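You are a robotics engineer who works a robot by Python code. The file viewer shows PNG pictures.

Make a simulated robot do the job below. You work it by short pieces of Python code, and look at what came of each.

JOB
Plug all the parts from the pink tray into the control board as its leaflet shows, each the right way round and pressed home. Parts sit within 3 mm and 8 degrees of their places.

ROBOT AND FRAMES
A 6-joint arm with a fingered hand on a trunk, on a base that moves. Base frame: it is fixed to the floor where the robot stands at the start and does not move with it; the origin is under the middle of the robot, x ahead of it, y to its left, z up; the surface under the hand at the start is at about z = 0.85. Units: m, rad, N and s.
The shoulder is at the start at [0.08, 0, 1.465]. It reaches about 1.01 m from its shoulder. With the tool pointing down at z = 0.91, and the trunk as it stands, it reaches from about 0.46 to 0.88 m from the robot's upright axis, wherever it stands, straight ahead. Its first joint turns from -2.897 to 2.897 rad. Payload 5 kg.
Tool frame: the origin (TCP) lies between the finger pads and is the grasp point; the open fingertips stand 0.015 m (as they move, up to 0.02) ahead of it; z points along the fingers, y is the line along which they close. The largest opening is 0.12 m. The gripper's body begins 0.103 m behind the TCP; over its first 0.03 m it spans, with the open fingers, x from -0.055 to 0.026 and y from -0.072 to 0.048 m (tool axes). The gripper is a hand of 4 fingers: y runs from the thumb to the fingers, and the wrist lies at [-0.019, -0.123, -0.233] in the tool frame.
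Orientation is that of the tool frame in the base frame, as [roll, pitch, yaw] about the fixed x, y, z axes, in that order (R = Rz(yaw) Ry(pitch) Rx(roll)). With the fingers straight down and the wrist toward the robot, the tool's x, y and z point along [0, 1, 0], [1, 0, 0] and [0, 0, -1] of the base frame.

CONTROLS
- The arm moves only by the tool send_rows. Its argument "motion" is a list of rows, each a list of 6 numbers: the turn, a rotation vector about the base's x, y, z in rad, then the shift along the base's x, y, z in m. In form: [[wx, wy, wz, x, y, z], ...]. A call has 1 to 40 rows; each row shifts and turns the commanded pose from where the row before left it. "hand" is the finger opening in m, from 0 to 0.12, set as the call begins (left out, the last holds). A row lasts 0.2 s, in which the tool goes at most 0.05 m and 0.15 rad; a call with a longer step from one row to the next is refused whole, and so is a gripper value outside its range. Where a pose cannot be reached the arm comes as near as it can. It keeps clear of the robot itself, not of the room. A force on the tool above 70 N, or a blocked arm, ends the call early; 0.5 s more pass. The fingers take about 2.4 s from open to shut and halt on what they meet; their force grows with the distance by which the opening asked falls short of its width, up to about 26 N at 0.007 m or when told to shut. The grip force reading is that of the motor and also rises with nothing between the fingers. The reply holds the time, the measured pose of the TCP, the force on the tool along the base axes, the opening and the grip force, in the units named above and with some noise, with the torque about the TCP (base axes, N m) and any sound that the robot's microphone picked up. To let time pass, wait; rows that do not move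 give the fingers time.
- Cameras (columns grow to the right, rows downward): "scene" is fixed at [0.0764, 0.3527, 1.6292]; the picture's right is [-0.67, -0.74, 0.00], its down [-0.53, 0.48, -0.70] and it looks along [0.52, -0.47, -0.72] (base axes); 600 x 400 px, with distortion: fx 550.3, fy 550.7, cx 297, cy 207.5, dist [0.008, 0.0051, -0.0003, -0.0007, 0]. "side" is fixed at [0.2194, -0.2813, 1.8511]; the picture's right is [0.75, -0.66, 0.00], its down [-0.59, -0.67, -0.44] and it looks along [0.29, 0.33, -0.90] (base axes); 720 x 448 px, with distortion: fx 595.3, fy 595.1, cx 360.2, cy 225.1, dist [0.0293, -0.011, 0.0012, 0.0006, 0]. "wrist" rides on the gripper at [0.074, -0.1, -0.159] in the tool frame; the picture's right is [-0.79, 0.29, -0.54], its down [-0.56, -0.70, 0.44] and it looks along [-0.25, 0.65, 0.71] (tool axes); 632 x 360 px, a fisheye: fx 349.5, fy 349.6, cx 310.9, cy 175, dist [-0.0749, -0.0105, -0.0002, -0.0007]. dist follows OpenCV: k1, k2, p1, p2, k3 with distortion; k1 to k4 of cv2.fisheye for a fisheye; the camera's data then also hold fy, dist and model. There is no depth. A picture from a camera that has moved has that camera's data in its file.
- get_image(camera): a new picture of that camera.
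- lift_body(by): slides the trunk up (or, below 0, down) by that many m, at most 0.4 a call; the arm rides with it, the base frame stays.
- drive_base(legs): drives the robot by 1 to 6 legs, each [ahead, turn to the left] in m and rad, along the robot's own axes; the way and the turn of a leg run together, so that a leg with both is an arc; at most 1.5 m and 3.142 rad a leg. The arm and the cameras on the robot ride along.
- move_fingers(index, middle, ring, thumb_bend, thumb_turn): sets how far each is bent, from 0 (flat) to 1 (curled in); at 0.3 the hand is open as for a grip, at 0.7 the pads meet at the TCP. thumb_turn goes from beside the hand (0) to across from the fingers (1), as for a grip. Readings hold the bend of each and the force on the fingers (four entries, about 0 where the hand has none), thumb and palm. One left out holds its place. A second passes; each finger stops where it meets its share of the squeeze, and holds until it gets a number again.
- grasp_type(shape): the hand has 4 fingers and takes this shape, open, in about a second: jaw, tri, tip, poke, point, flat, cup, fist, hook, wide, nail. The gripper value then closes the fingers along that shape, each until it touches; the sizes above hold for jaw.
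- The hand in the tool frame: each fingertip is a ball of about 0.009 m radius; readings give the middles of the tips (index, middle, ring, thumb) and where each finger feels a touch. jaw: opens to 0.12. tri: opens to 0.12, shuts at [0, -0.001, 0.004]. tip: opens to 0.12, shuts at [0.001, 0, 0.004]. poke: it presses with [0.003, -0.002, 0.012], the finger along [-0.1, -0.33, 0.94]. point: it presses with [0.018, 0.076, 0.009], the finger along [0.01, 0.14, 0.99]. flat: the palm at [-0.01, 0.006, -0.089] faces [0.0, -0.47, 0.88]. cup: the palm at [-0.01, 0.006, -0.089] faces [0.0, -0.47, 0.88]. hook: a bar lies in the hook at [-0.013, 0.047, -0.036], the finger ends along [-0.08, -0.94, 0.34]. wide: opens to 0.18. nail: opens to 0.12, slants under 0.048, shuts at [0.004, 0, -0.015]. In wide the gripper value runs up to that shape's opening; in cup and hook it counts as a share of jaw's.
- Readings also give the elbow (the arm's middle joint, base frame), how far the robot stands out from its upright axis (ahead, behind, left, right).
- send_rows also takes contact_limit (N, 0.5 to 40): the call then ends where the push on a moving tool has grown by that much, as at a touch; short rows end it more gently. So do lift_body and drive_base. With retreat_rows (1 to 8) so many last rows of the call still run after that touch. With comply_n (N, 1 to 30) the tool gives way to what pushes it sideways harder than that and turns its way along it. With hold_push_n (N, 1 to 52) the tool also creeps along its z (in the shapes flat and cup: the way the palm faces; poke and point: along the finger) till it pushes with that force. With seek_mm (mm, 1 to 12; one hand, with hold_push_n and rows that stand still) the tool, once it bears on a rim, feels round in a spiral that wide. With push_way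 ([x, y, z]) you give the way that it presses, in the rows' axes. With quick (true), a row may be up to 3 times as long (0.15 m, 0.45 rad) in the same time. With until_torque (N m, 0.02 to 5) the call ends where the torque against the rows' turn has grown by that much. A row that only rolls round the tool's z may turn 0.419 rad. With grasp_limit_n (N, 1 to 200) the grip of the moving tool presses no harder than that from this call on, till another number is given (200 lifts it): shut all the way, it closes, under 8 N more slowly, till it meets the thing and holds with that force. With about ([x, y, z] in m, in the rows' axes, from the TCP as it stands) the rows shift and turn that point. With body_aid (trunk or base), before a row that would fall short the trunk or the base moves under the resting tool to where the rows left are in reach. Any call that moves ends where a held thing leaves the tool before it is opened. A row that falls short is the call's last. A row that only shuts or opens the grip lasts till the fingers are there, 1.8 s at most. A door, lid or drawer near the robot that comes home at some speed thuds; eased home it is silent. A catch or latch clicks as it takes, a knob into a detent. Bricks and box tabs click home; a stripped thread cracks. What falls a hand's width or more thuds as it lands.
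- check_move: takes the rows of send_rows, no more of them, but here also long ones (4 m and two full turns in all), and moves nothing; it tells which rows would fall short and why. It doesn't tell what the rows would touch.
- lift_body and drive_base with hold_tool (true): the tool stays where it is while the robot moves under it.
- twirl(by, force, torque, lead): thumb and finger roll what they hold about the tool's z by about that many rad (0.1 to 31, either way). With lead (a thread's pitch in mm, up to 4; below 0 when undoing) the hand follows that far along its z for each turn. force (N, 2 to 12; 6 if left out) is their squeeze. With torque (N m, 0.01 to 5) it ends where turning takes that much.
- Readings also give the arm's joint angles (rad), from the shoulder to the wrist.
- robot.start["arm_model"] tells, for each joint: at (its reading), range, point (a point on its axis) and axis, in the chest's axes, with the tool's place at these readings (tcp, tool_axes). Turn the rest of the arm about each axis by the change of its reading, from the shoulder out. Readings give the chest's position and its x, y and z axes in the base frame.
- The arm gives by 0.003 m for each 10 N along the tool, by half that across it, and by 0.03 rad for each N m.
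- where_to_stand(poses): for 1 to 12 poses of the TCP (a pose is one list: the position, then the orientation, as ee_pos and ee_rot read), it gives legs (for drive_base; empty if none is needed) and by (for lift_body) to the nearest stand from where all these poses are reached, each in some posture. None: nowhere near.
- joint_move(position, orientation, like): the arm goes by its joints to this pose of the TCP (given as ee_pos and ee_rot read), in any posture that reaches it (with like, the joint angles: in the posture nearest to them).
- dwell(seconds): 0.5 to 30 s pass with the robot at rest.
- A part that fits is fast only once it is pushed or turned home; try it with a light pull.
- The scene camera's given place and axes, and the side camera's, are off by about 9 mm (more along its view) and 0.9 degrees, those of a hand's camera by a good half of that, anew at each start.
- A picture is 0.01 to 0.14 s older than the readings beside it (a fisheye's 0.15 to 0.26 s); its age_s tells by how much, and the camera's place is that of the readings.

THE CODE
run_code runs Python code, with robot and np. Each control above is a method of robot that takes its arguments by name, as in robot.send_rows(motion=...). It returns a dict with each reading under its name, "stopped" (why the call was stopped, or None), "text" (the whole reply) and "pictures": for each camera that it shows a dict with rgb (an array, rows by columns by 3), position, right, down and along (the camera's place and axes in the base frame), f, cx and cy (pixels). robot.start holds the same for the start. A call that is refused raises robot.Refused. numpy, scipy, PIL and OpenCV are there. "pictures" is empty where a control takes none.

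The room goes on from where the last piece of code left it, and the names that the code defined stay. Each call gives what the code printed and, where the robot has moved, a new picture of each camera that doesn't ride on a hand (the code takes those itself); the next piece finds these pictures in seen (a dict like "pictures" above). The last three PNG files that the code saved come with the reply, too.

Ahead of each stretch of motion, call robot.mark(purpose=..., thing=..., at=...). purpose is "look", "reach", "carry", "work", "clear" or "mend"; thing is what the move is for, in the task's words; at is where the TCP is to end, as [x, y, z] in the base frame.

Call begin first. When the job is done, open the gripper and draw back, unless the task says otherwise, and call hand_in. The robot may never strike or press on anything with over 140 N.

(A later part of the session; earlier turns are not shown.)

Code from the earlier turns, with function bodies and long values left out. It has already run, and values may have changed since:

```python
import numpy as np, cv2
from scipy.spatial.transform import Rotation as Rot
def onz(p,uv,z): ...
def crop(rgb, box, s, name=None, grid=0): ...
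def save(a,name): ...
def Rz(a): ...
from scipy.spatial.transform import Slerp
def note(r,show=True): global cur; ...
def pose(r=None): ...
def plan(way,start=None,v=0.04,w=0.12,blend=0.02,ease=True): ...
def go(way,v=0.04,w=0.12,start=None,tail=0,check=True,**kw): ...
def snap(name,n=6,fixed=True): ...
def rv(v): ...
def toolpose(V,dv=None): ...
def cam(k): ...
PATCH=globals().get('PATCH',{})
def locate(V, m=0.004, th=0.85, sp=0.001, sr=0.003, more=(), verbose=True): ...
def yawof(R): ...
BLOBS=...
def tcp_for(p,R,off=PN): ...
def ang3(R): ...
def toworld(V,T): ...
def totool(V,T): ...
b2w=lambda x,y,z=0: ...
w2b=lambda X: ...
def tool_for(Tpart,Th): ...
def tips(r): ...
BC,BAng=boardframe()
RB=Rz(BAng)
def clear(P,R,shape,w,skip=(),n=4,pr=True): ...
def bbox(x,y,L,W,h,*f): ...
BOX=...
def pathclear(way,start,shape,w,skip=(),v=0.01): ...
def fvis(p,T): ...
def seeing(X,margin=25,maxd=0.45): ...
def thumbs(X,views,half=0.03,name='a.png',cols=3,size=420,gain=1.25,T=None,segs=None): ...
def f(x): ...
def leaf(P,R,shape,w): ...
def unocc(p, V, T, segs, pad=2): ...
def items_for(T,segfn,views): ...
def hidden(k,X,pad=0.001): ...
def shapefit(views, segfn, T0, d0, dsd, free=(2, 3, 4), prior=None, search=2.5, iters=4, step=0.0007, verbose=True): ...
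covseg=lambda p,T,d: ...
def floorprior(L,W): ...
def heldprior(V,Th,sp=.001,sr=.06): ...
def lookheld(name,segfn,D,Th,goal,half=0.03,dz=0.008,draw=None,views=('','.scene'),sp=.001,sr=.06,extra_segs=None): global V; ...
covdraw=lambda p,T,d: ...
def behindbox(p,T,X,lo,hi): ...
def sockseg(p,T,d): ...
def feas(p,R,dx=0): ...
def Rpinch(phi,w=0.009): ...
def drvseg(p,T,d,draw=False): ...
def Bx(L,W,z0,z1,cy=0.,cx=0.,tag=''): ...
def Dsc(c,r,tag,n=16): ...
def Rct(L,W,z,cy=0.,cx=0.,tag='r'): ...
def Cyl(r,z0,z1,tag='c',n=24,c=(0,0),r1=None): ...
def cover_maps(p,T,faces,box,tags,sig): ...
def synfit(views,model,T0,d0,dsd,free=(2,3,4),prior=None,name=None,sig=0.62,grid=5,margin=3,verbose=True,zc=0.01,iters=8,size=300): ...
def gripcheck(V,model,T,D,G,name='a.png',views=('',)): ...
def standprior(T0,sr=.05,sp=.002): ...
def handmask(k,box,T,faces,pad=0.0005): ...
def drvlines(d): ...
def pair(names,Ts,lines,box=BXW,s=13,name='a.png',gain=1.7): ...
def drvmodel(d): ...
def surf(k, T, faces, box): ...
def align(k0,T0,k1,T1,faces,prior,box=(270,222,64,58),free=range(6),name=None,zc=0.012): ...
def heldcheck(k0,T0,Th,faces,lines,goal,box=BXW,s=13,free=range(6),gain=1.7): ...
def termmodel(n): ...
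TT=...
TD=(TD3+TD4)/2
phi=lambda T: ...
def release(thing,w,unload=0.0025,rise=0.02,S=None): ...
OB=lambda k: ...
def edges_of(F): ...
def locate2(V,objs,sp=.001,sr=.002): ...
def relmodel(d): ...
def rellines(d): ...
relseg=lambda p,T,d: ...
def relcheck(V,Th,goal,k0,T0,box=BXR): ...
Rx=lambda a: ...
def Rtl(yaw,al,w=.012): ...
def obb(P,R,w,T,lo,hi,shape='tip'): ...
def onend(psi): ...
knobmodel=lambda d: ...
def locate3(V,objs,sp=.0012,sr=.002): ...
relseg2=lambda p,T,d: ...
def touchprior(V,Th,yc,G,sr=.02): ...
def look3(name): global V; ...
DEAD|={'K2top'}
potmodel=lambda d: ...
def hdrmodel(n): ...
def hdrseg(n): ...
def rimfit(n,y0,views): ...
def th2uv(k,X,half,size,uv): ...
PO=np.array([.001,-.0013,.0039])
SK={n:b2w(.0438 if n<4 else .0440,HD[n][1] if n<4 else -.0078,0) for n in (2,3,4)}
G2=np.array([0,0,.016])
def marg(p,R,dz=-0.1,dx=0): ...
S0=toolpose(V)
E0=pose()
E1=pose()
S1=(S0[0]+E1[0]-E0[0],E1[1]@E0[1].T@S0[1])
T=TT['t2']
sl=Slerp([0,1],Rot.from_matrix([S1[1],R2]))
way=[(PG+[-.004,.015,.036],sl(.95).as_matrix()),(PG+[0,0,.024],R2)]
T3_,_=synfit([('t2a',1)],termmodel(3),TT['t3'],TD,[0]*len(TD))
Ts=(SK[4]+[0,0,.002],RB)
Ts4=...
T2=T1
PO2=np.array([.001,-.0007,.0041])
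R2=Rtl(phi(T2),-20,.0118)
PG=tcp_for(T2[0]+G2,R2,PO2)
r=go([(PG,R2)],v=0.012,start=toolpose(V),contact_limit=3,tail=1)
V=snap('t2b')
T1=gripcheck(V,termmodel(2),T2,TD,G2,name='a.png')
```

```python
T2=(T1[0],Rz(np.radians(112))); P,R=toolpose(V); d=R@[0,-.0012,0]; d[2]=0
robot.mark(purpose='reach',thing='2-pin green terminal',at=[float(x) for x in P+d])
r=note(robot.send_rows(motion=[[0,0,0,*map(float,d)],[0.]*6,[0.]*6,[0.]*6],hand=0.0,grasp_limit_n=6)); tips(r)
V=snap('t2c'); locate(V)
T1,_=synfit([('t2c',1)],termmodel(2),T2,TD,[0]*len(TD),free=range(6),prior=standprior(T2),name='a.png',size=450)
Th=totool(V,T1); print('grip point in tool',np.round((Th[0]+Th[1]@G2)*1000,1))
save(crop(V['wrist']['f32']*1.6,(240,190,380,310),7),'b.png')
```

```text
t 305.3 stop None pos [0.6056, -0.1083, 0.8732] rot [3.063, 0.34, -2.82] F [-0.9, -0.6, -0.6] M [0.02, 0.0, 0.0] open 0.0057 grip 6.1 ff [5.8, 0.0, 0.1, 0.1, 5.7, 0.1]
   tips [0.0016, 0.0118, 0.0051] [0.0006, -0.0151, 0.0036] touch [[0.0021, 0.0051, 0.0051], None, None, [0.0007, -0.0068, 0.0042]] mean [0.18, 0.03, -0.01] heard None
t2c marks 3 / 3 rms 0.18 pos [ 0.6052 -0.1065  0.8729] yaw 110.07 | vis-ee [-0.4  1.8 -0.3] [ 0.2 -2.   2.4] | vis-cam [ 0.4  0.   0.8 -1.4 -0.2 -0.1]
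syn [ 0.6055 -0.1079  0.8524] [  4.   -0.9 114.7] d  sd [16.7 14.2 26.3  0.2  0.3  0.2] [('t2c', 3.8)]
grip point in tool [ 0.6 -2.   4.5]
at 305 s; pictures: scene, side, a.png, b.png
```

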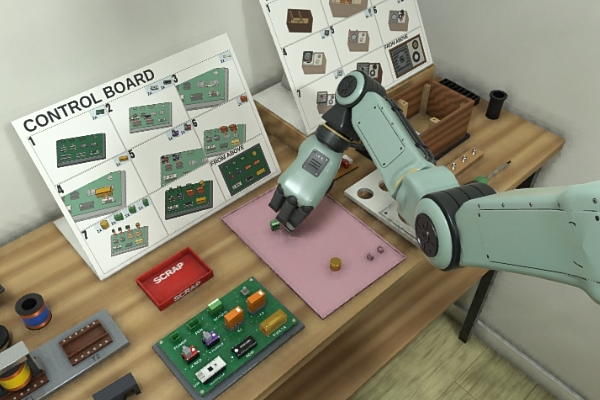

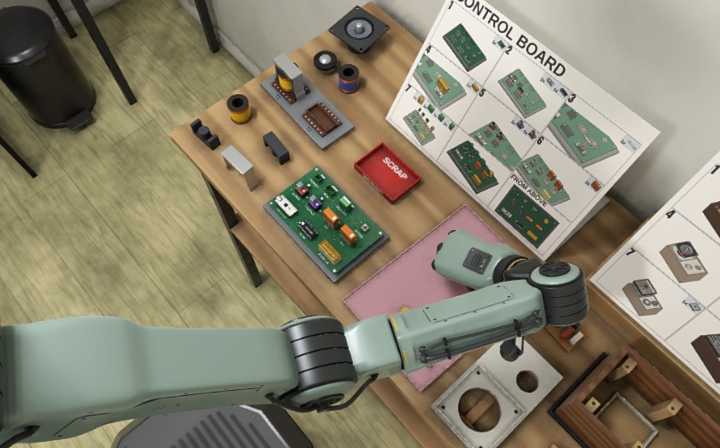

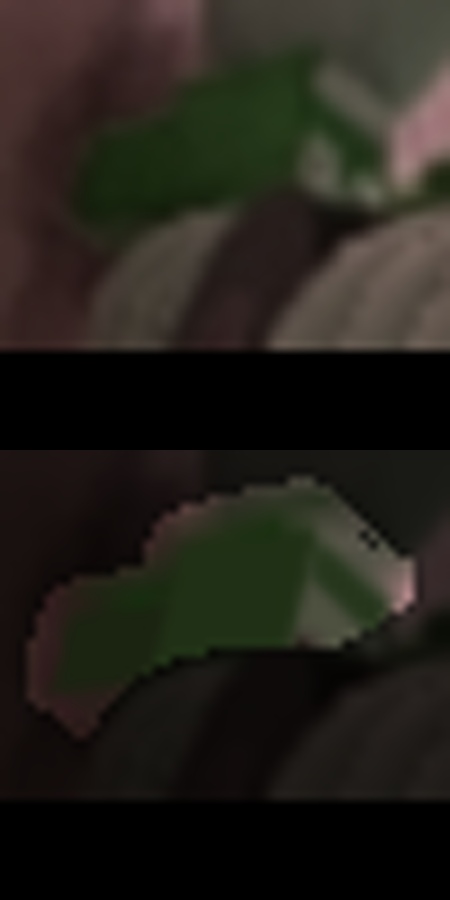

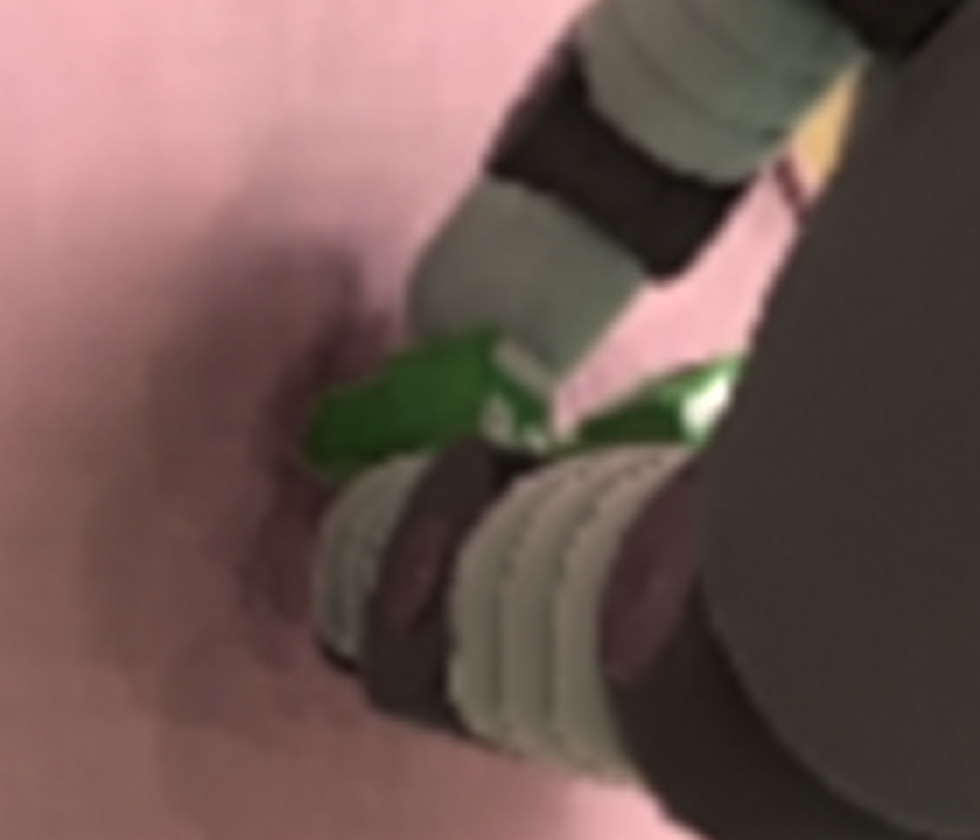

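```python
T2b=(T2[0],Rz(np.radians(111.7)))
Ta=align('t2b',T2b,'t2c',T2b,termmodel(2)(TD),standprior(T2b),zc=.014); print(Ta[0],ang3(Ta[1])); Th2=totool(V,Ta); print(np.round((Th2[0]+Th2[1]@G2)*1000,1))
Tb,_=synfit([('t2c',1)],termmodel(2),Ta,TD,[0]*len(TD),free=range(6),prior=standprior(Ta,sr=.03,sp=.001),name='a.png',size=450); Th=totool(V,Tb); print('grip point in tool',np.round((Th[0]+Th[1]@G2)*1000,1))
pair(['t2b','t2c'],[T2b,Ta],edges_of(termmodel(2)(TD)[:11]),box=(272,225,322,265),s=12,name='b.png',gain=2.2)
```

```text
align n 504 rms 0.35 sd [11.2 10.6 15.6  0.1  0.3  0.2]
[ 0.6057 -0.1056  0.8525] [  0.6   2.1 116.5]
[0.6 0.9 4.6]
syn [ 0.6056 -0.106   0.8524] [  1.3   2.8 116.7] d  sd [11.4 11.2 16.2  0.2  0.2  0.2] [('t2c', 3.1)]
grip point in tool [0.7 0.8 4.6]
at 305 s; pictures: a.png, b.png
```

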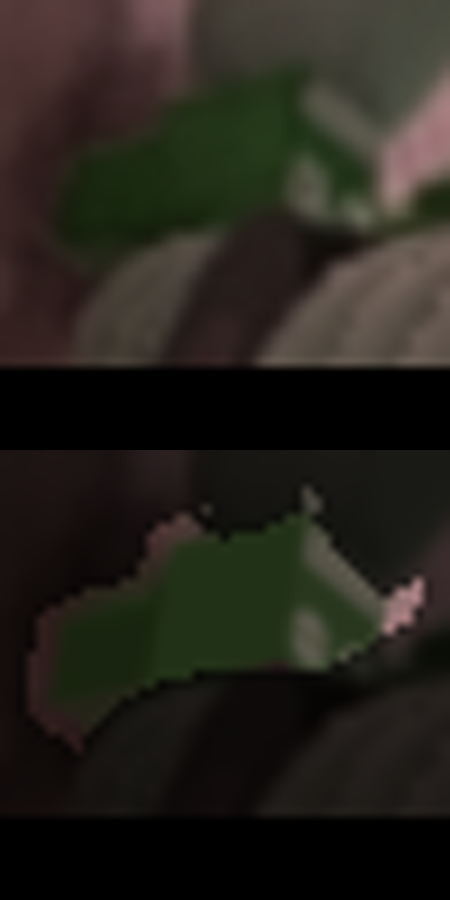

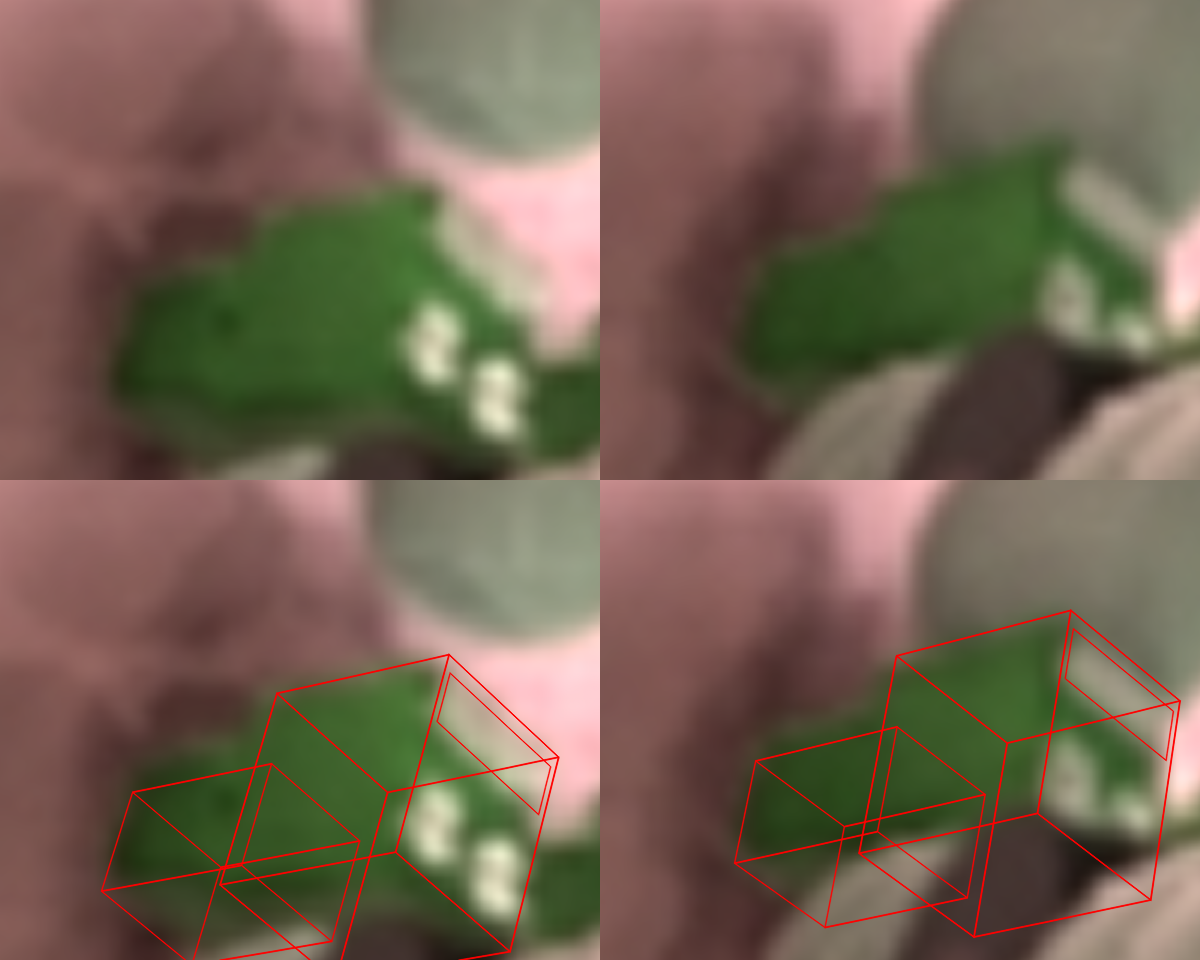

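```python
Rq=Rot.from_euler('xyz',[.5,1.5,114.5],degrees=True).as_matrix(); gW=Tb[0]+Tb[1]@G2
Th2=totool(V,(gW-Rq@G2,Rq)); P,R=toolpose(V); BOX.pop('t2',None)
Ph,Rh=tool_for((SK[2]+[.0002,0,.0135],RB),Th2); print(Ph,yawof(Rh))
sl=Slerp([0,1],Rot.from_matrix([R,Rh]))
way=[(P+[0,0,.014],R),(P+[-.012,.02,.04],sl(.1).as_matrix()),(np.array([.572,.14,.925]),sl(.8).as_matrix()),(Ph+[0,0,.012],Rh),(Ph,Rh)]
pathclear(way,(P,R),'tip',.009,skip=('floor',)); rows=plan(way,(P,R),.035,.12); t=robot.check_move(motion=rows)['text']; print(len(rows),t)
Ps,Rs=tool_for((SK[2]+[0,0,0],RB),Th2); clear(Ps,Rs,'tip',.009,skip=('s_t2',))
if t.startswith('every'):
    robot.mark(purpose='carry',thing='2-pin green terminal',at=[float(x) for x in Ph])
    r=go(way,v=.035,start=(P,R),tail=2); tips(r)
    V=snap('t2d'); locate(V)
    Tw=toworld(V,Th2); print(np.round(w2b(Tw[0])*1000,1),ang3(RB.T@Tw[1]))
    save(V['wrist']['f32']*1.2,'a.png')
    thumbs(Tw[0]+[0,0,.004],['t2d','t2d.scene','t2d.side'],half=.025,name='b.png',T=Tw,segs=edges_of(termmodel(2)(TD)[:10]))
    thumbs(Tw[0]+[0,0,.004],['t2d','t2d.scene','t2d.side'],half=.025,name='c.png')
```

```text
[0.5377 0.1973 0.9047] -3.87341752271006
path: least room at [0.5377 0.1973 0.9047] [(10.5, 's_capX', 'tnail'), (11.3, 's_t2', 'thumb')]
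19 every row is in reach
fingertips at the last pose, as now bent (base frame): [[0.55, 0.196, 0.902], [0.529, 0.208, 0.967], [0.522, 0.191, 0.982], [0.523, 0.197, 0.901]]
[(1.5, 's_capX', 'thumb'), (2.7, 'board', 'tnail'), (4.4, 's_Xhs', 'thumb'), (7.1, 's_X', 'thumb')]
t 309.6 stop None pos [0.5369, 0.1971, 0.9046] rot [3.04, 0.355, 1.475] F [-0.7, -0.2, -0.2] M [-0.02, -0.01, 0.01] open 0.0057 grip 5.6 ff [5.9, 0.1, 0.1, 0.0, 5.8, 0.0]
   tips [0.0016, 0.0118, 0.0051] [0.0006, -0.0151, 0.0036] touch [[0.0011, 0.0053, 0.0048], None, None, [0.0006, -0.0067, 0.0039]] mean [0.08, 0.54, -0.26] heard None
t2d marks 3 / 3 rms 0.20 pos [0.5359 0.198  0.9034] yaw -3.43 | vis-ee [-1.   0.9 -1.2] [ 1.1 -0.4  0.6] | vis-cam [ 0.6 -0.8 -1.5 -0.8  0.3 -0.7]
[42.2 70.7 12.2] [-0.3  0.3  0.4]
at 310 s; pictures: scene, side, a.png, b.png, c.png
```

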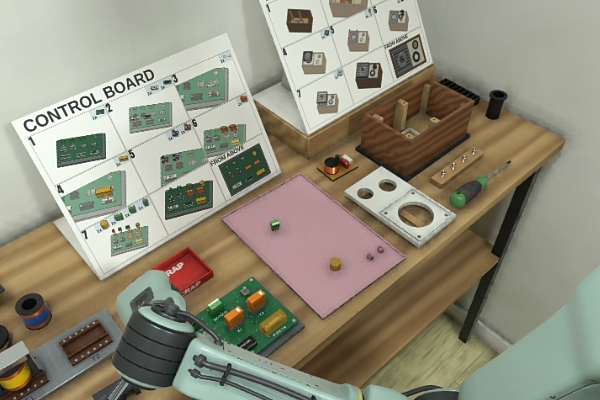

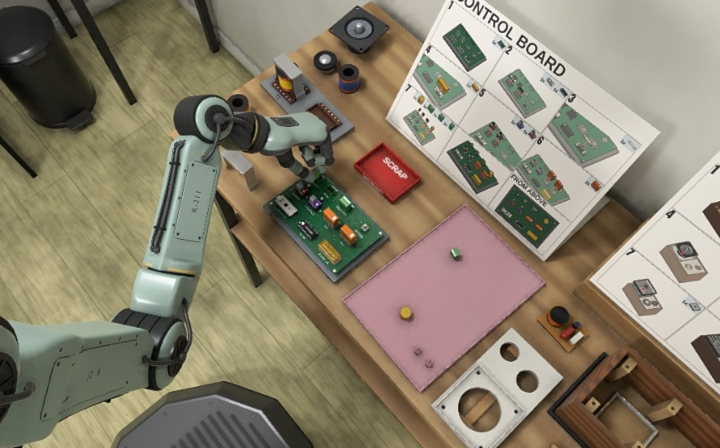

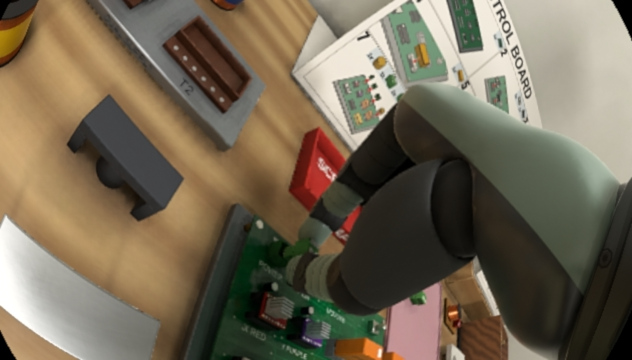

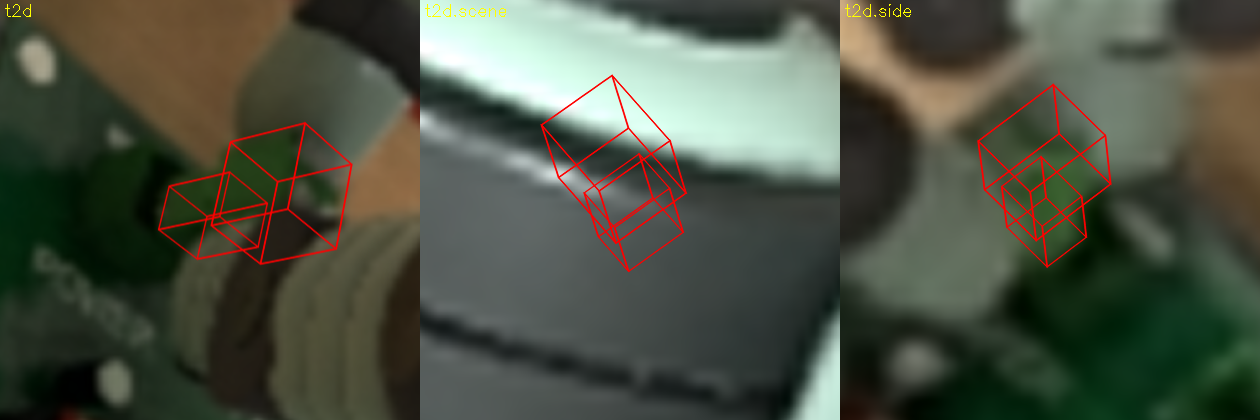

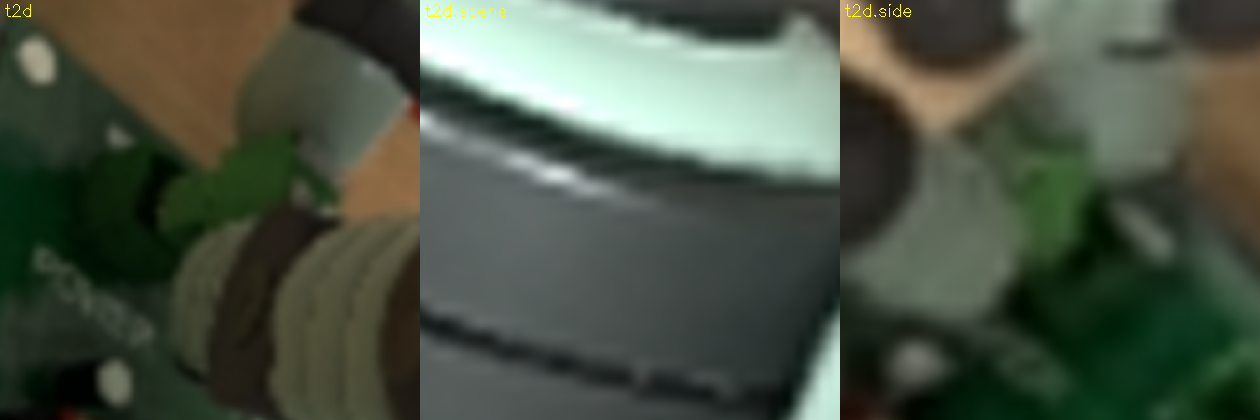

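```python
T1,_=synfit([('t2d',1),('t2d.side',.7)],termmodel(2),Tw,TD,[0]*len(TD),free=range(6),prior=heldprior(V,Th2,.0015,.03),name='a.png',size=420)
print('fit',np.round(w2b(T1[0])*1000,1),ang3(RB.T@T1[1]),'top',np.round(w2b(T1[0]+T1[1]@G2)*1000,1)); Th=totool(V,T1); print('grip point in tool',np.round((Th[0]+Th[1]@G2)*1000,1))
segs=[(Tw[1].T@(b2w(*a)-Tw[0]),Tw[1].T@(b2w(*b)-Tw[0])) for a,b in edges_of(Bx(.013,.011,0,.0102,.0701,.0438))]
thumbs(Tw[0]+[0,0,.001],['t2d','t2d.side'],half=.02,name='b.png',T=Tw,segs=segs,gain=3,cols=2,size=620)
thumbs(Tw[0]+[0,0,.001],['t2d','t2d.side'],half=.02,name='c.png',gain=3,cols=2,size=620)
print([o[0] for o in V['ob']])
```

```text
syn [0.5363 0.1974 0.8829] [ 0.6  1.6 -2.5] d  sd [11.1 12.3 17.2  0.2  0.2  0.2] [('t2d', 3.8), ('t2d.side', 7.3)]
fit [41.5 71.2 12.1] [ 0.6  1.6 -3. ] top [41.9 71.  28.1]
grip point in tool [0.9 0.4 4.6]
['XRED', 'via3', 'sFL']
at 310 s; pictures: a.png, b.png, c.png
```

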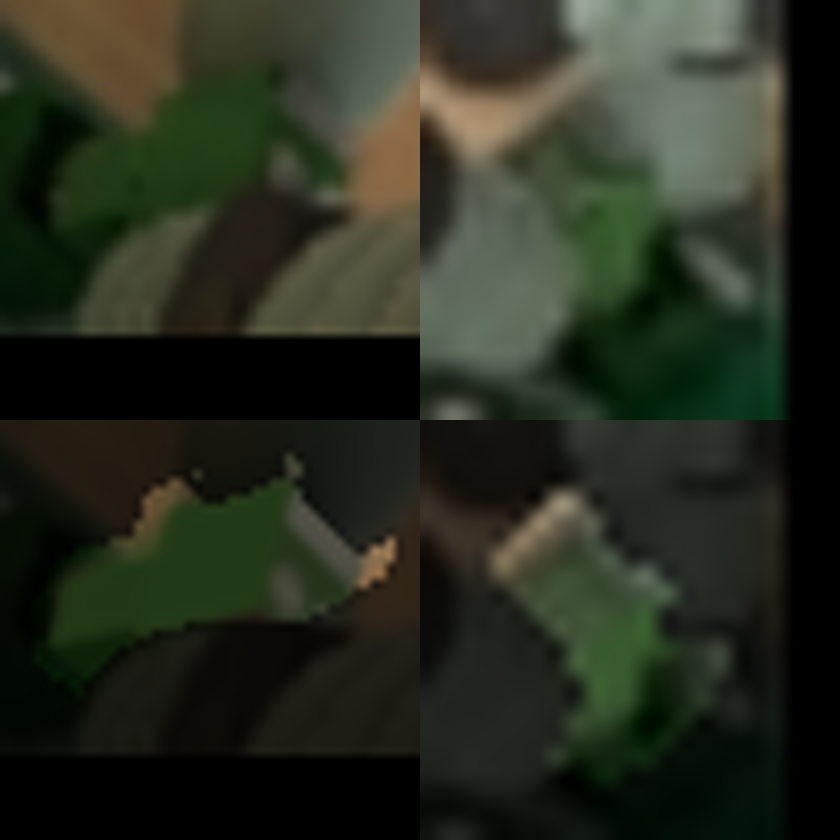

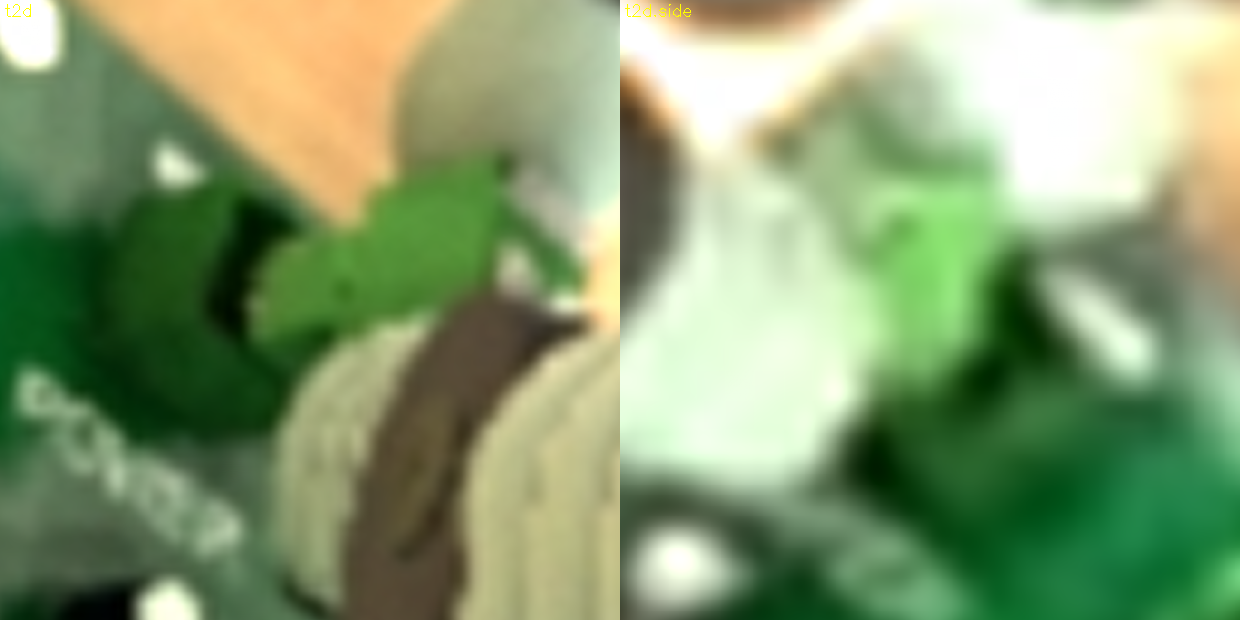

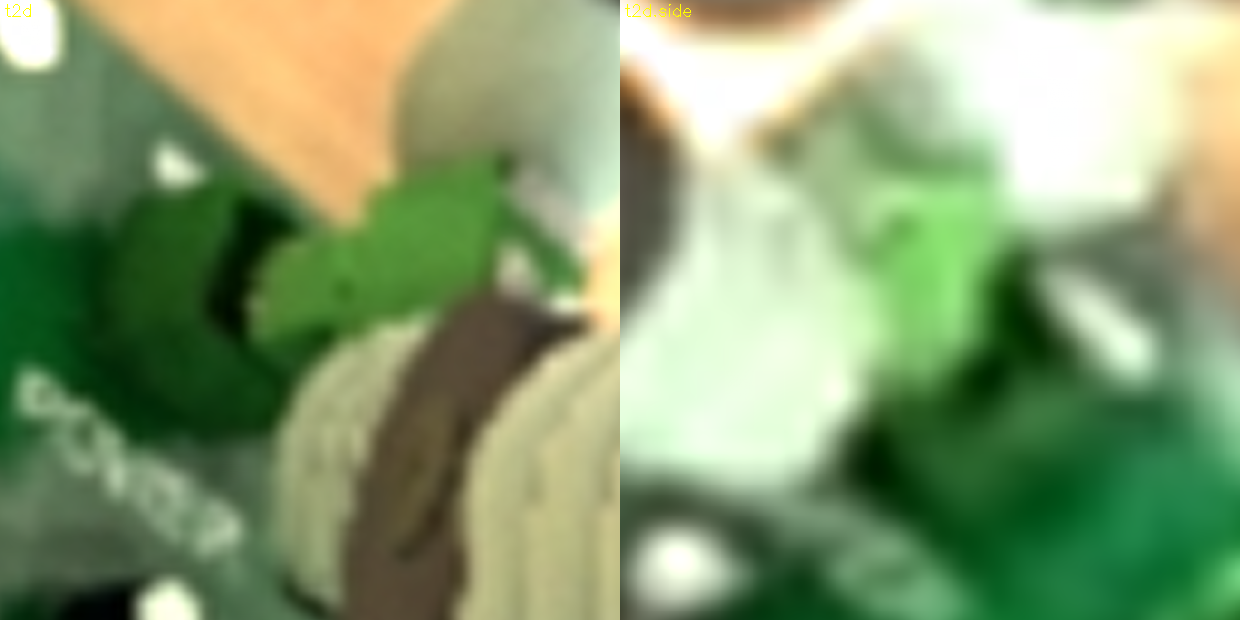

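```python
F_=Bx(.013,.011,0,.0102,.0701,.0438)
segs=[(Q[i],Q[(i+1)%4]) for _,Q,_ in F_[4:] for i in range(4)]+[(Q[i],Q[i]+[0,0,.0102]) for _,Q,_ in F_[4:5] for i in range(4)]
F_=termmodel(2)(TD); pl=[f[1] for f in F_[:2]]
segs+=[(w2b(T1[0]+T1[1]@Q[i]),w2b(T1[0]+T1[1]@Q[(i+1)%4])) for Q in pl for i in range(4)]
thumbs(Tw[0]+[0,0,.001],['t2d','t2d.side'],half=.02,name='b.png',T=(BC,RB),segs=segs,gain=2.6,cols=2,size=620)
```

```text
at 310 s; pictures: b.png
```

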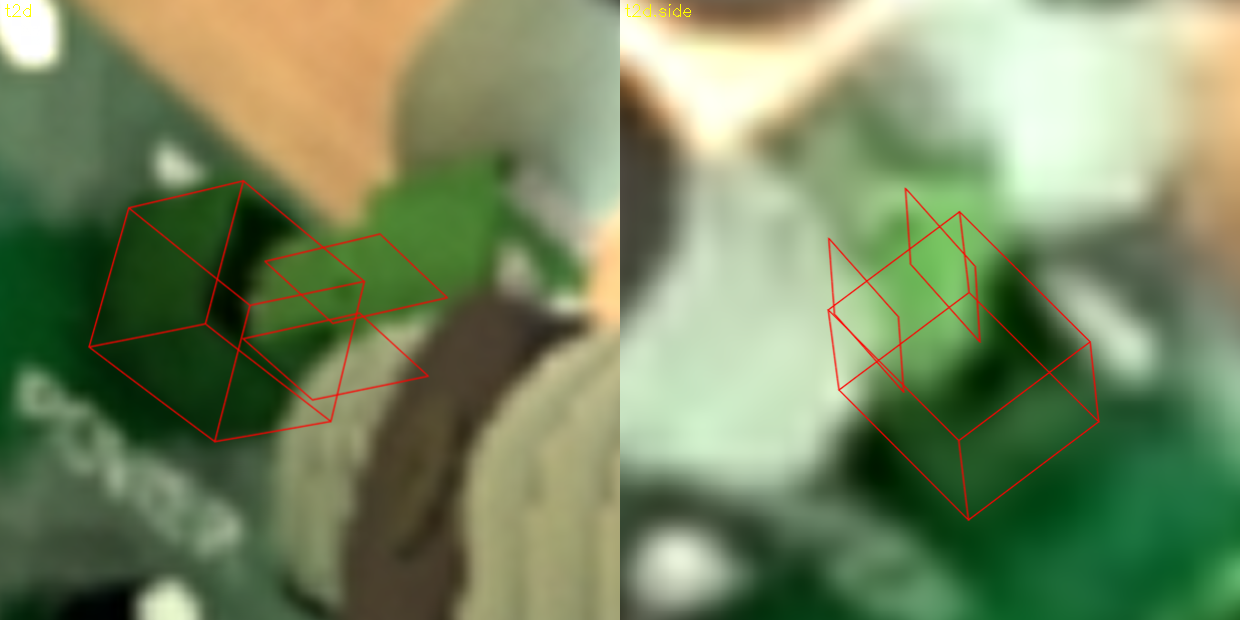

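```python
P,R=toolpose(V); Th2=(totool(V,T1)[0],Th2[1])
robot.mark(purpose='carry',thing='2-pin green terminal',at=[float(x) for x in P+[.0024,-.0009,-.008]])
rows=[[0,0,.015,.0024,-.0009,0]]+[[0,0,0,0,0,-.0012]]*8+[[0.]*6]
r=note(robot.send_rows(motion=rows,contact_limit=3.5)); tips(r); print(r['text'].splitlines()[-1])
V=snap('t2e'); locate(V)
Tw=toworld(V,Th2); print(np.round(w2b(Tw[0])*1000,1),ang3(RB.T@Tw[1]))
T1,_=synfit([('t2e',1),('t2e.side',.7)],termmodel(2),Tw,TD,[0]*len(TD),free=range(6),prior=heldprior(V,Th2,.0015,.03))
print('fit',np.round(w2b(T1[0])*1000,1),ang3(RB.T@T1[1]),'top',np.round(w2b(T1[0]+T1[1]@G2)*1000,1))
thumbs(SK[2]+[0,0,.012],['t2e','t2e.side'],half=.02,name='b.png',T=(BC,RB),segs=segs[:12],gain=2.6,cols=2,size=620)
```

```text
t 311.8 stop stopped in row 8: the force on the tool changed by as much as was asked; the commanded pose now lies on the row's line, as far along as the tool got pos [0.5405, 0.196, 0.8991] rot [3.039, 0.354, 1.484] F [0.5, 0.2, 1.4] M [-0.02, -0.03, -0.01] open 0.0056 grip 6.4 ff [6.7, 0.0, 0.0, 0.0, 5.5, 0.0]
   tips [0.0026, 0.0122, 0.0058] [0.0014, -0.0142, 0.004] touch [[0.0015, 0.0069, 0.0049], None, None, [0.0011, -0.0075, 0.0043]] mean None heard None
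stopped in row 8: the force on the tool changed by as much as was asked; the commanded pose now lies on the row's line, as far along as the tool got
t2e marks 2 / 2 rms 0.11 pos [0.5391 0.1969 0.8984] yaw -2.86 | vis-ee [-1.4  0.9 -0.7] [-0.8  1.3  1.1] | vis-cam [ 0.2 -0.5 -0.5  0.3  1.4 -1. ]
[44.6 70.   7.1] [-0.4  0.3  1. ]
syn [0.5398 0.1965 0.8779] [-0.8  0.3 -1.5] d  sd [11.7 11.4 14.3  0.2  0.3  0.2] [('t2e', 3.7), ('t2e.side', 7.4)]
fit [45.  70.3  7.1] [-0.8  0.3 -2.1] top [45.1 70.5 23.1]
at 312 s; pictures: scene, side, b.png
```

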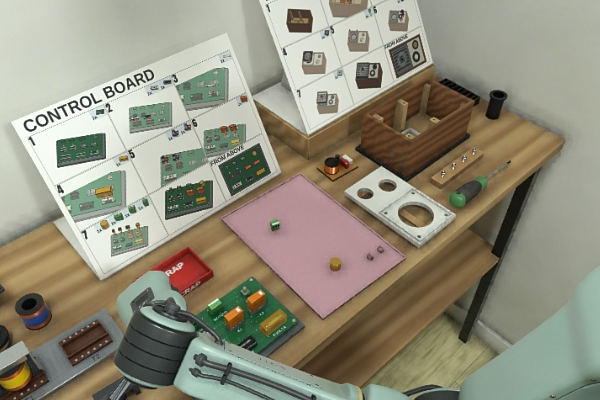

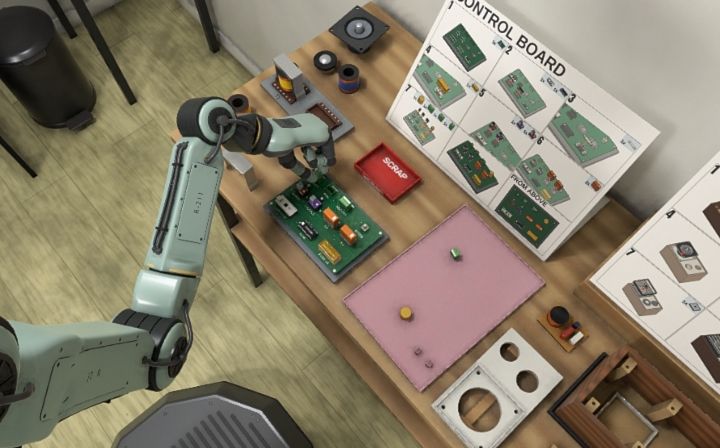

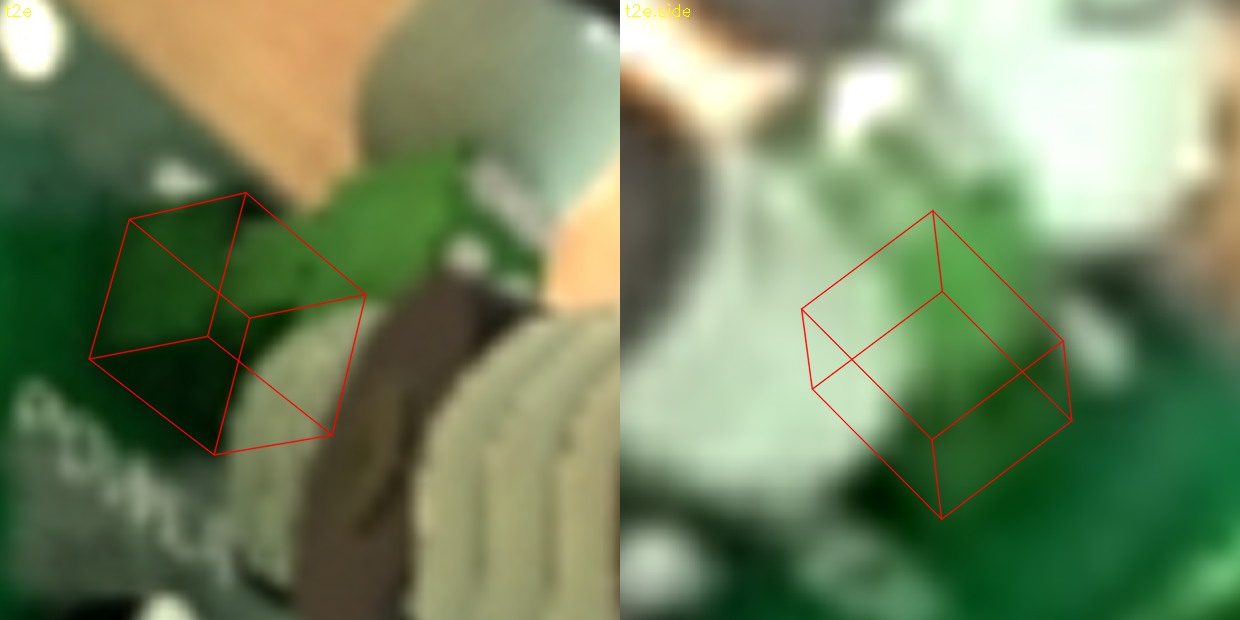

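```python
P,R=toolpose(V)
robot.mark(purpose='work',thing='2-pin green terminal',at=[float(x) for x in P+[-.0007,0,-.006]])
r=note(robot.send_rows(motion=[[0,0,0,-.0007,0,-.0008]]+[[0,0,0,0,0,-.0012]]*9+[[0.]*6]*2,hand=0,grasp_limit_n=18,contact_limit=20)); tips(r); print(r['text'].splitlines()[-1])
V=snap('t2f'); locate(V)
Tw=toworld(V,Th2); print(np.round(w2b(Tw[0])*1000,1),ang3(RB.T@Tw[1]))
thumbs(SK[2]+[0,0,.012],['t2f','t2f.side'],half=.02,name='b.png',T=(BC,RB),segs=segs[:12],gain=2.2,cols=2,size=620)
```

```text
t 314.4 stop None pos [0.541, 0.1969, 0.8927] rot [3.036, 0.352, 1.479] F [1.3, -0.8, 6.9] M [0.01, -0.01, -0.02] open 0.0054 grip 17.8 ff [19.9, 0.0, 0.1, 0.0, 18.1, 0.1]
   tips [0.0019, 0.0123, 0.0046] [-0.0003, -0.013, 0.0035] touch [[0.0026, 0.0054, 0.0049], None, None, [0.0002, -0.0058, 0.0037]] mean [2.48, -0.81, 7.98] heard snap
heard: snap
t2f marks 2 / 2 rms 0.23 pos [0.539  0.1959 0.8904] yaw -2.99 | vis-ee [-2.  -1.  -2.3] [-0.7 -0.9  3.1] | vis-cam [ 0.2 -0.8 -0.9  0.6  0.7 -1.9]
[44.7 69.1 -0.9] [-0.3  0.   0.9]
at 314 s; pictures: scene, side, b.png
```

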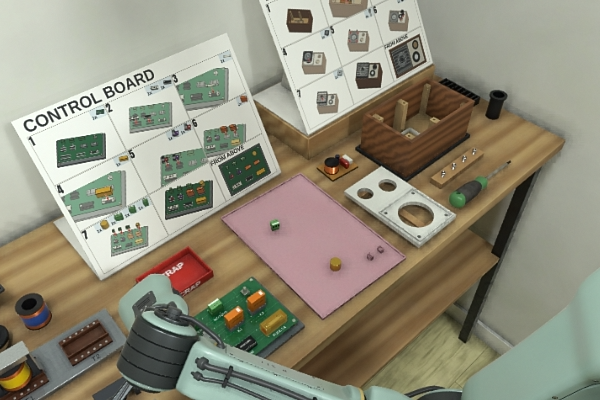

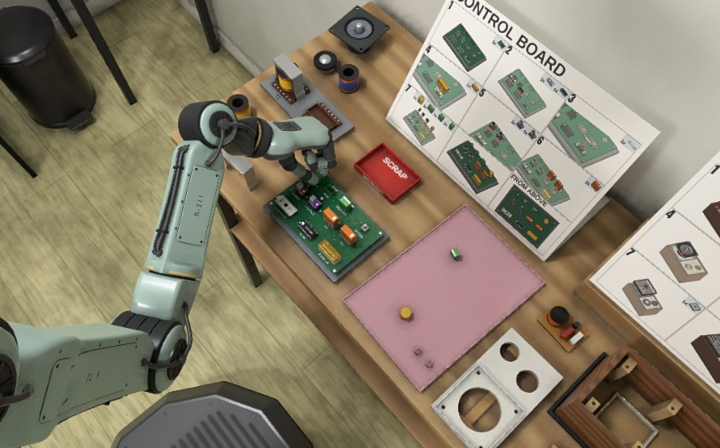

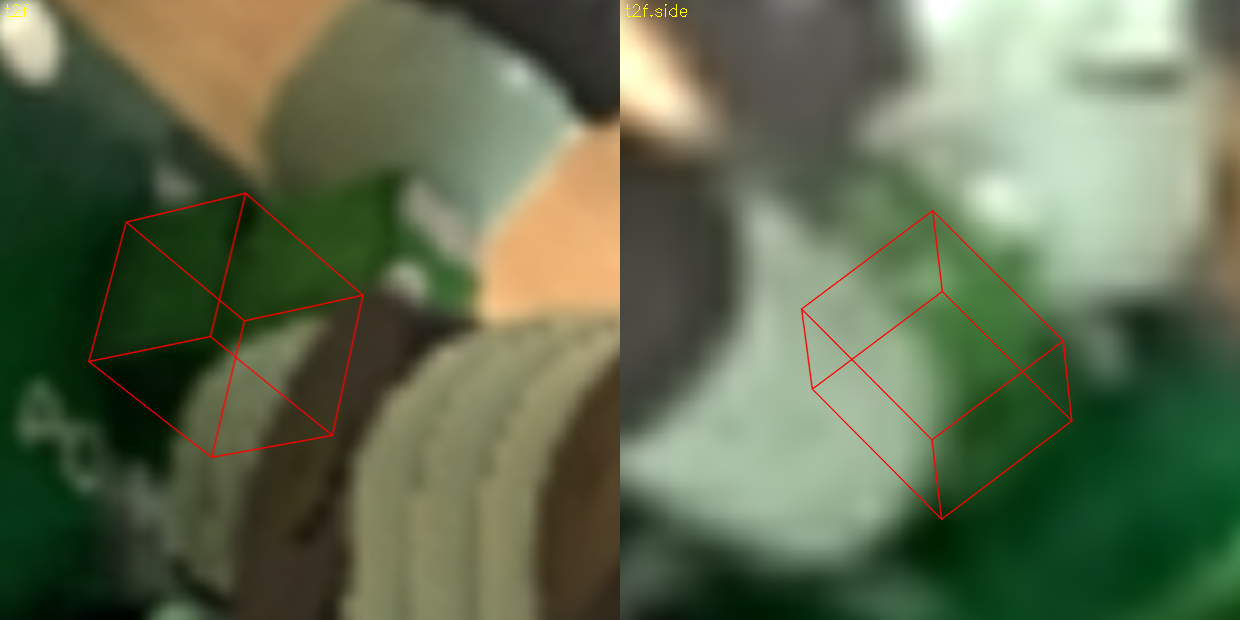

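```python
BOX['s_t2b']=bbox(.0439,.0702,.0100,.0118,.0222); BOX['s_t4b']=bbox(.0439,-.0076,.0202,.0118,.0222)
S0=toolpose(V); E0=pose(); T=TT['t3']; G3=np.array([0,0,.0161])
R3=Rtl(phi(T)+90-360,6,.0152); PG=tcp_for(T[0]+G3,R3,PO)
S1=(S0[0]+[0,0,.024],S0[1]); sl=Slerp([0,1],Rot.from_matrix([S1[1],R3]))
way=[(S1[0]+[.02,-.012,.012],sl(.08).as_matrix()),(PG+[-.008,.03,.036],sl(.92).as_matrix()),(PG+[0,0,.024],R3)]
pathclear(way,S1,'tip',.024); t=robot.check_move(motion=[[0,0,0,0,0,.024]]+plan(way,S1)+[[0,0,0,0,0,-.024]])['text']; print(t)
if t.startswith('every'):
    robot.mark(purpose='clear',thing='2-pin green terminal',at=[float(x) for x in S1[0]])
    note(robot.send_rows(motion=[[0,0,0,0,0,.0045]]))
    r=note(robot.send_rows(motion=[[0.]*6,[0,0,0,0,0,.006],[0,0,0,0,0,.016]],hand=0.015)); tips(r)
    E1=pose(); S1=(S0[0]+E1[0]-E0[0],E1[1]@E0[1].T@S0[1])
    robot.mark(purpose='reach',thing='3-pin green terminal',at=[float(x) for x in PG])
    r=go(way,start=S1,hand=0.0245,tail=2); tips(r)
    V=snap('t3a'); locate(V)
    save(V['wrist']['f32']*1.2,'a.png')
    T1=gripcheck(V,termmodel(3),TT['t3'],TD,G3,name='b.png',views=('',))
```

```text
path: least room at [0.552  0.1881 0.9221] [(10.6, 's_t2b', 'tnail'), (22.6, 's_t2', 'tnail')]
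every row is in reach
fingertips at the last pose, as now bent (base frame): [[0.624, -0.092, 0.866], [0.611, -0.069, 0.937], [0.59, -0.058, 0.944], [0.63, -0.067, 0.866]]
t 314.9 stop None pos [0.5406, 0.1963, 0.8938] rot [3.039, 0.352, 1.482] F [4.1, -0.5, 0.7] M [0.01, -0.09, 0.02] open 0.0053 grip 17.8 ff [20.3, 0.0, 0.0, 0.0, 15.3, 0.0]
t 317.6 stop None pos [0.5397, 0.1972, 0.9145] rot [3.041, 0.352, 1.482] F [0.7, -0.6, -0.9] M [-0.02, -0.01, 0.02] open 0.0172 grip 0.0 ff [0.0, 0.0, 0.1, 0.0, 0.1, 0.1]
   tips [0.0022, 0.0171, 0.0047] [0.0003, -0.0183, 0.0041] touch None mean None heard None
t 321.6 stop None pos [0.6288, -0.0793, 0.9003] rot [3.096, -0.107, -0.356] F [0.2, 0.0, 0.1] M [-0.02, 0.02, -0.01] open 0.0249 grip 0.1 ff [0.1, 0.0, 0.0, 0.0, 0.0, 0.0]
   tips [0.0009, 0.0204, 0.0049] [0.0002, -0.0221, 0.0031] touch None mean [0.28, -0.06, -0.14] heard None
no marks
syn [ 0.6259 -0.0803  0.8525] [  0.    0.  164.7] d  sd [11.3  0.1  0.1] [('t3a', 4.3)]
grip point in tool [-4.8  0.6 30.9] rel yaw 275.2
at 322 s; pictures: scene, side, a.png, b.png
```

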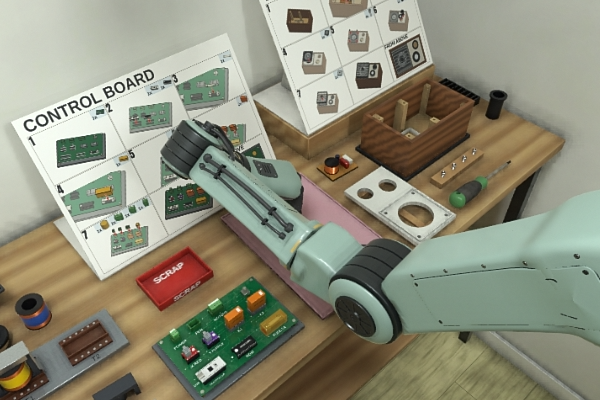

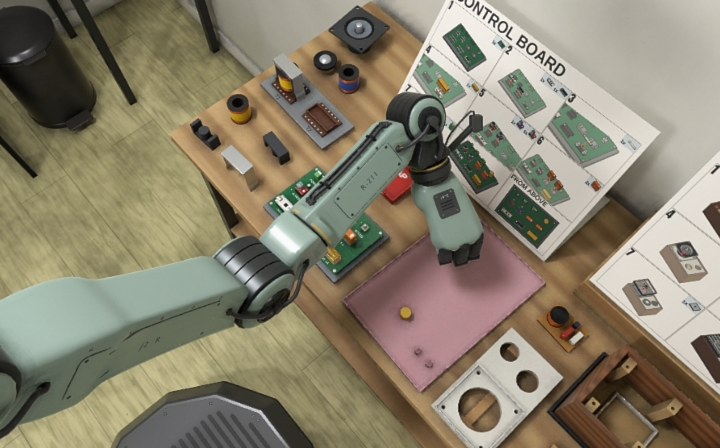

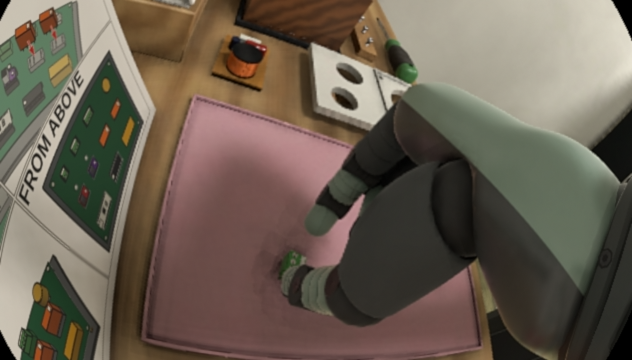

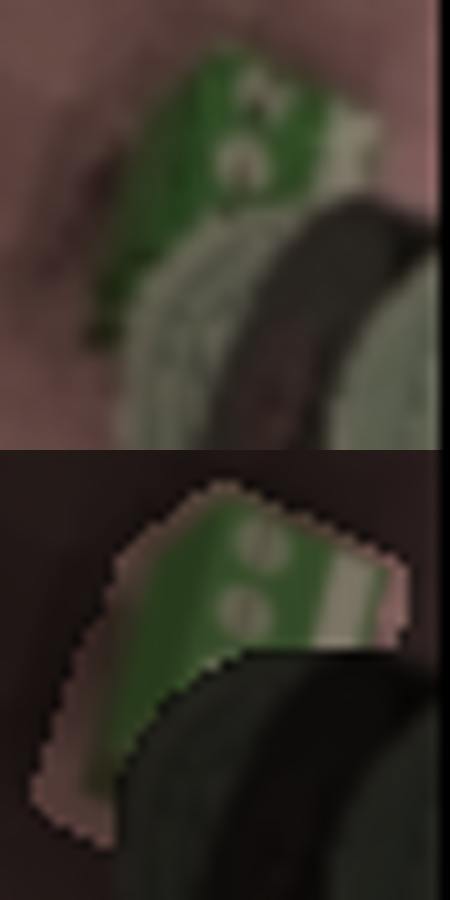

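```python
print(toolpose(V),list(PATCH),list(BLOBS),DEAD)
C={'cFL':onz(cam('t3a'),(144,342),.855),'cFR':onz(cam('t3a'),(194,97),.855),'cNL':onz(cam('t3a'),(482,349),.855)}
for k,X in C.items():
    s=sorted(seeing(X,margin=15,maxd=.42),key=lambda a:a[1]); print(k,X,[(a[0],a[1]) for a in s[:14]])
```

```text
(array([ 0.628 , -0.0789,  0.8998]), array([[ 0.9332, -0.3494,  0.084 ],
       [-0.3431, -0.9358, -0.0805],
       [ 0.1068,  0.0463, -0.9932]])) ['SPEED', 'MOTORS', 'K1', 'K2', 'PURPLE', 'ROMt', 'FUSEt', 'dotY', 'FAN', 'POWER', 'K1top', 'K2top', 'XRED', 'USB', 'CTRL', 'dotX', 'via1', 'via2', 'via3', 'via4'] ['sFL', 'sFR', 'sNL', 'sNR', 'romdot', 'reddot', 'rel1', 'dotROM'] {'reddot', 'dotY', 'rel1', 'K2top', 'mcu', 'romdot', 'rel2', 'dotX', 'K1top'}
cFL [ 0.7174 -0.0175  0.855 ] [('t3a', 0.209), ('red2', 0.221), ('red3', 0.222), ('red1', 0.238), ('t4c', 0.291), ('t4b', 0.292), ('t4d', 0.292), ('t4e', 0.293), ('t4a', 0.306), ('rb2', 0.311), ('rb3', 0.311), ('rb1', 0.324), ('mcu_t5', 0.405), ('ra7', 0.412)]
cFR [ 0.7123 -0.2195  0.855 ] [('t3a', 0.304), ('ra5', 0.309), ('ra4', 0.311), ('red2', 0.344), ('red3', 0.345), ('rom3', 0.351), ('rom2', 0.353), ('red1', 0.355), ('rom1', 0.356), ('rom4', 0.356), ('ra2', 0.398), ('ra3', 0.398), ('fuse2', 0.401), ('fuse4', 0.404)]
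cNL [ 0.4181 -0.0081  0.855 ] [('mcu_n1', 0.161), ('mcu_n2', 0.161), ('mcu_n4', 0.165), ('mcu_n3', 0.166), ('mcu_pre', 0.188), ('mcu_grip', 0.189), ('mcu_pre2', 0.194), ('mcu_t2', 0.194), ('mcu_t4', 0.196), ('fuse3', 0.196), ('fuse4', 0.196), ('t4l', 0.197), ('mcu_t3', 0.198), ('mcu_t5', 0.199)]
at 322 s; pictures: none, as the robot has not moved
```

```python
CV={'cFL':['t3a','red2','red1','t4c','t4a','rb2'],'cFR':['t3a','ra5','red2','rom3','ra2','fuse2'],'cNL':['t3a','mcu_n2','mcu_pre','fuse3','t4l','t2a']}
for (k,X),f in zip(C.items(),['a.png','b.png','c.png']): thumbs(X,CV[k],half=.02,name=f,size=400,gain=1.3)
```

```text
at 322 s; pictures: a.png, b.png, c.png
```

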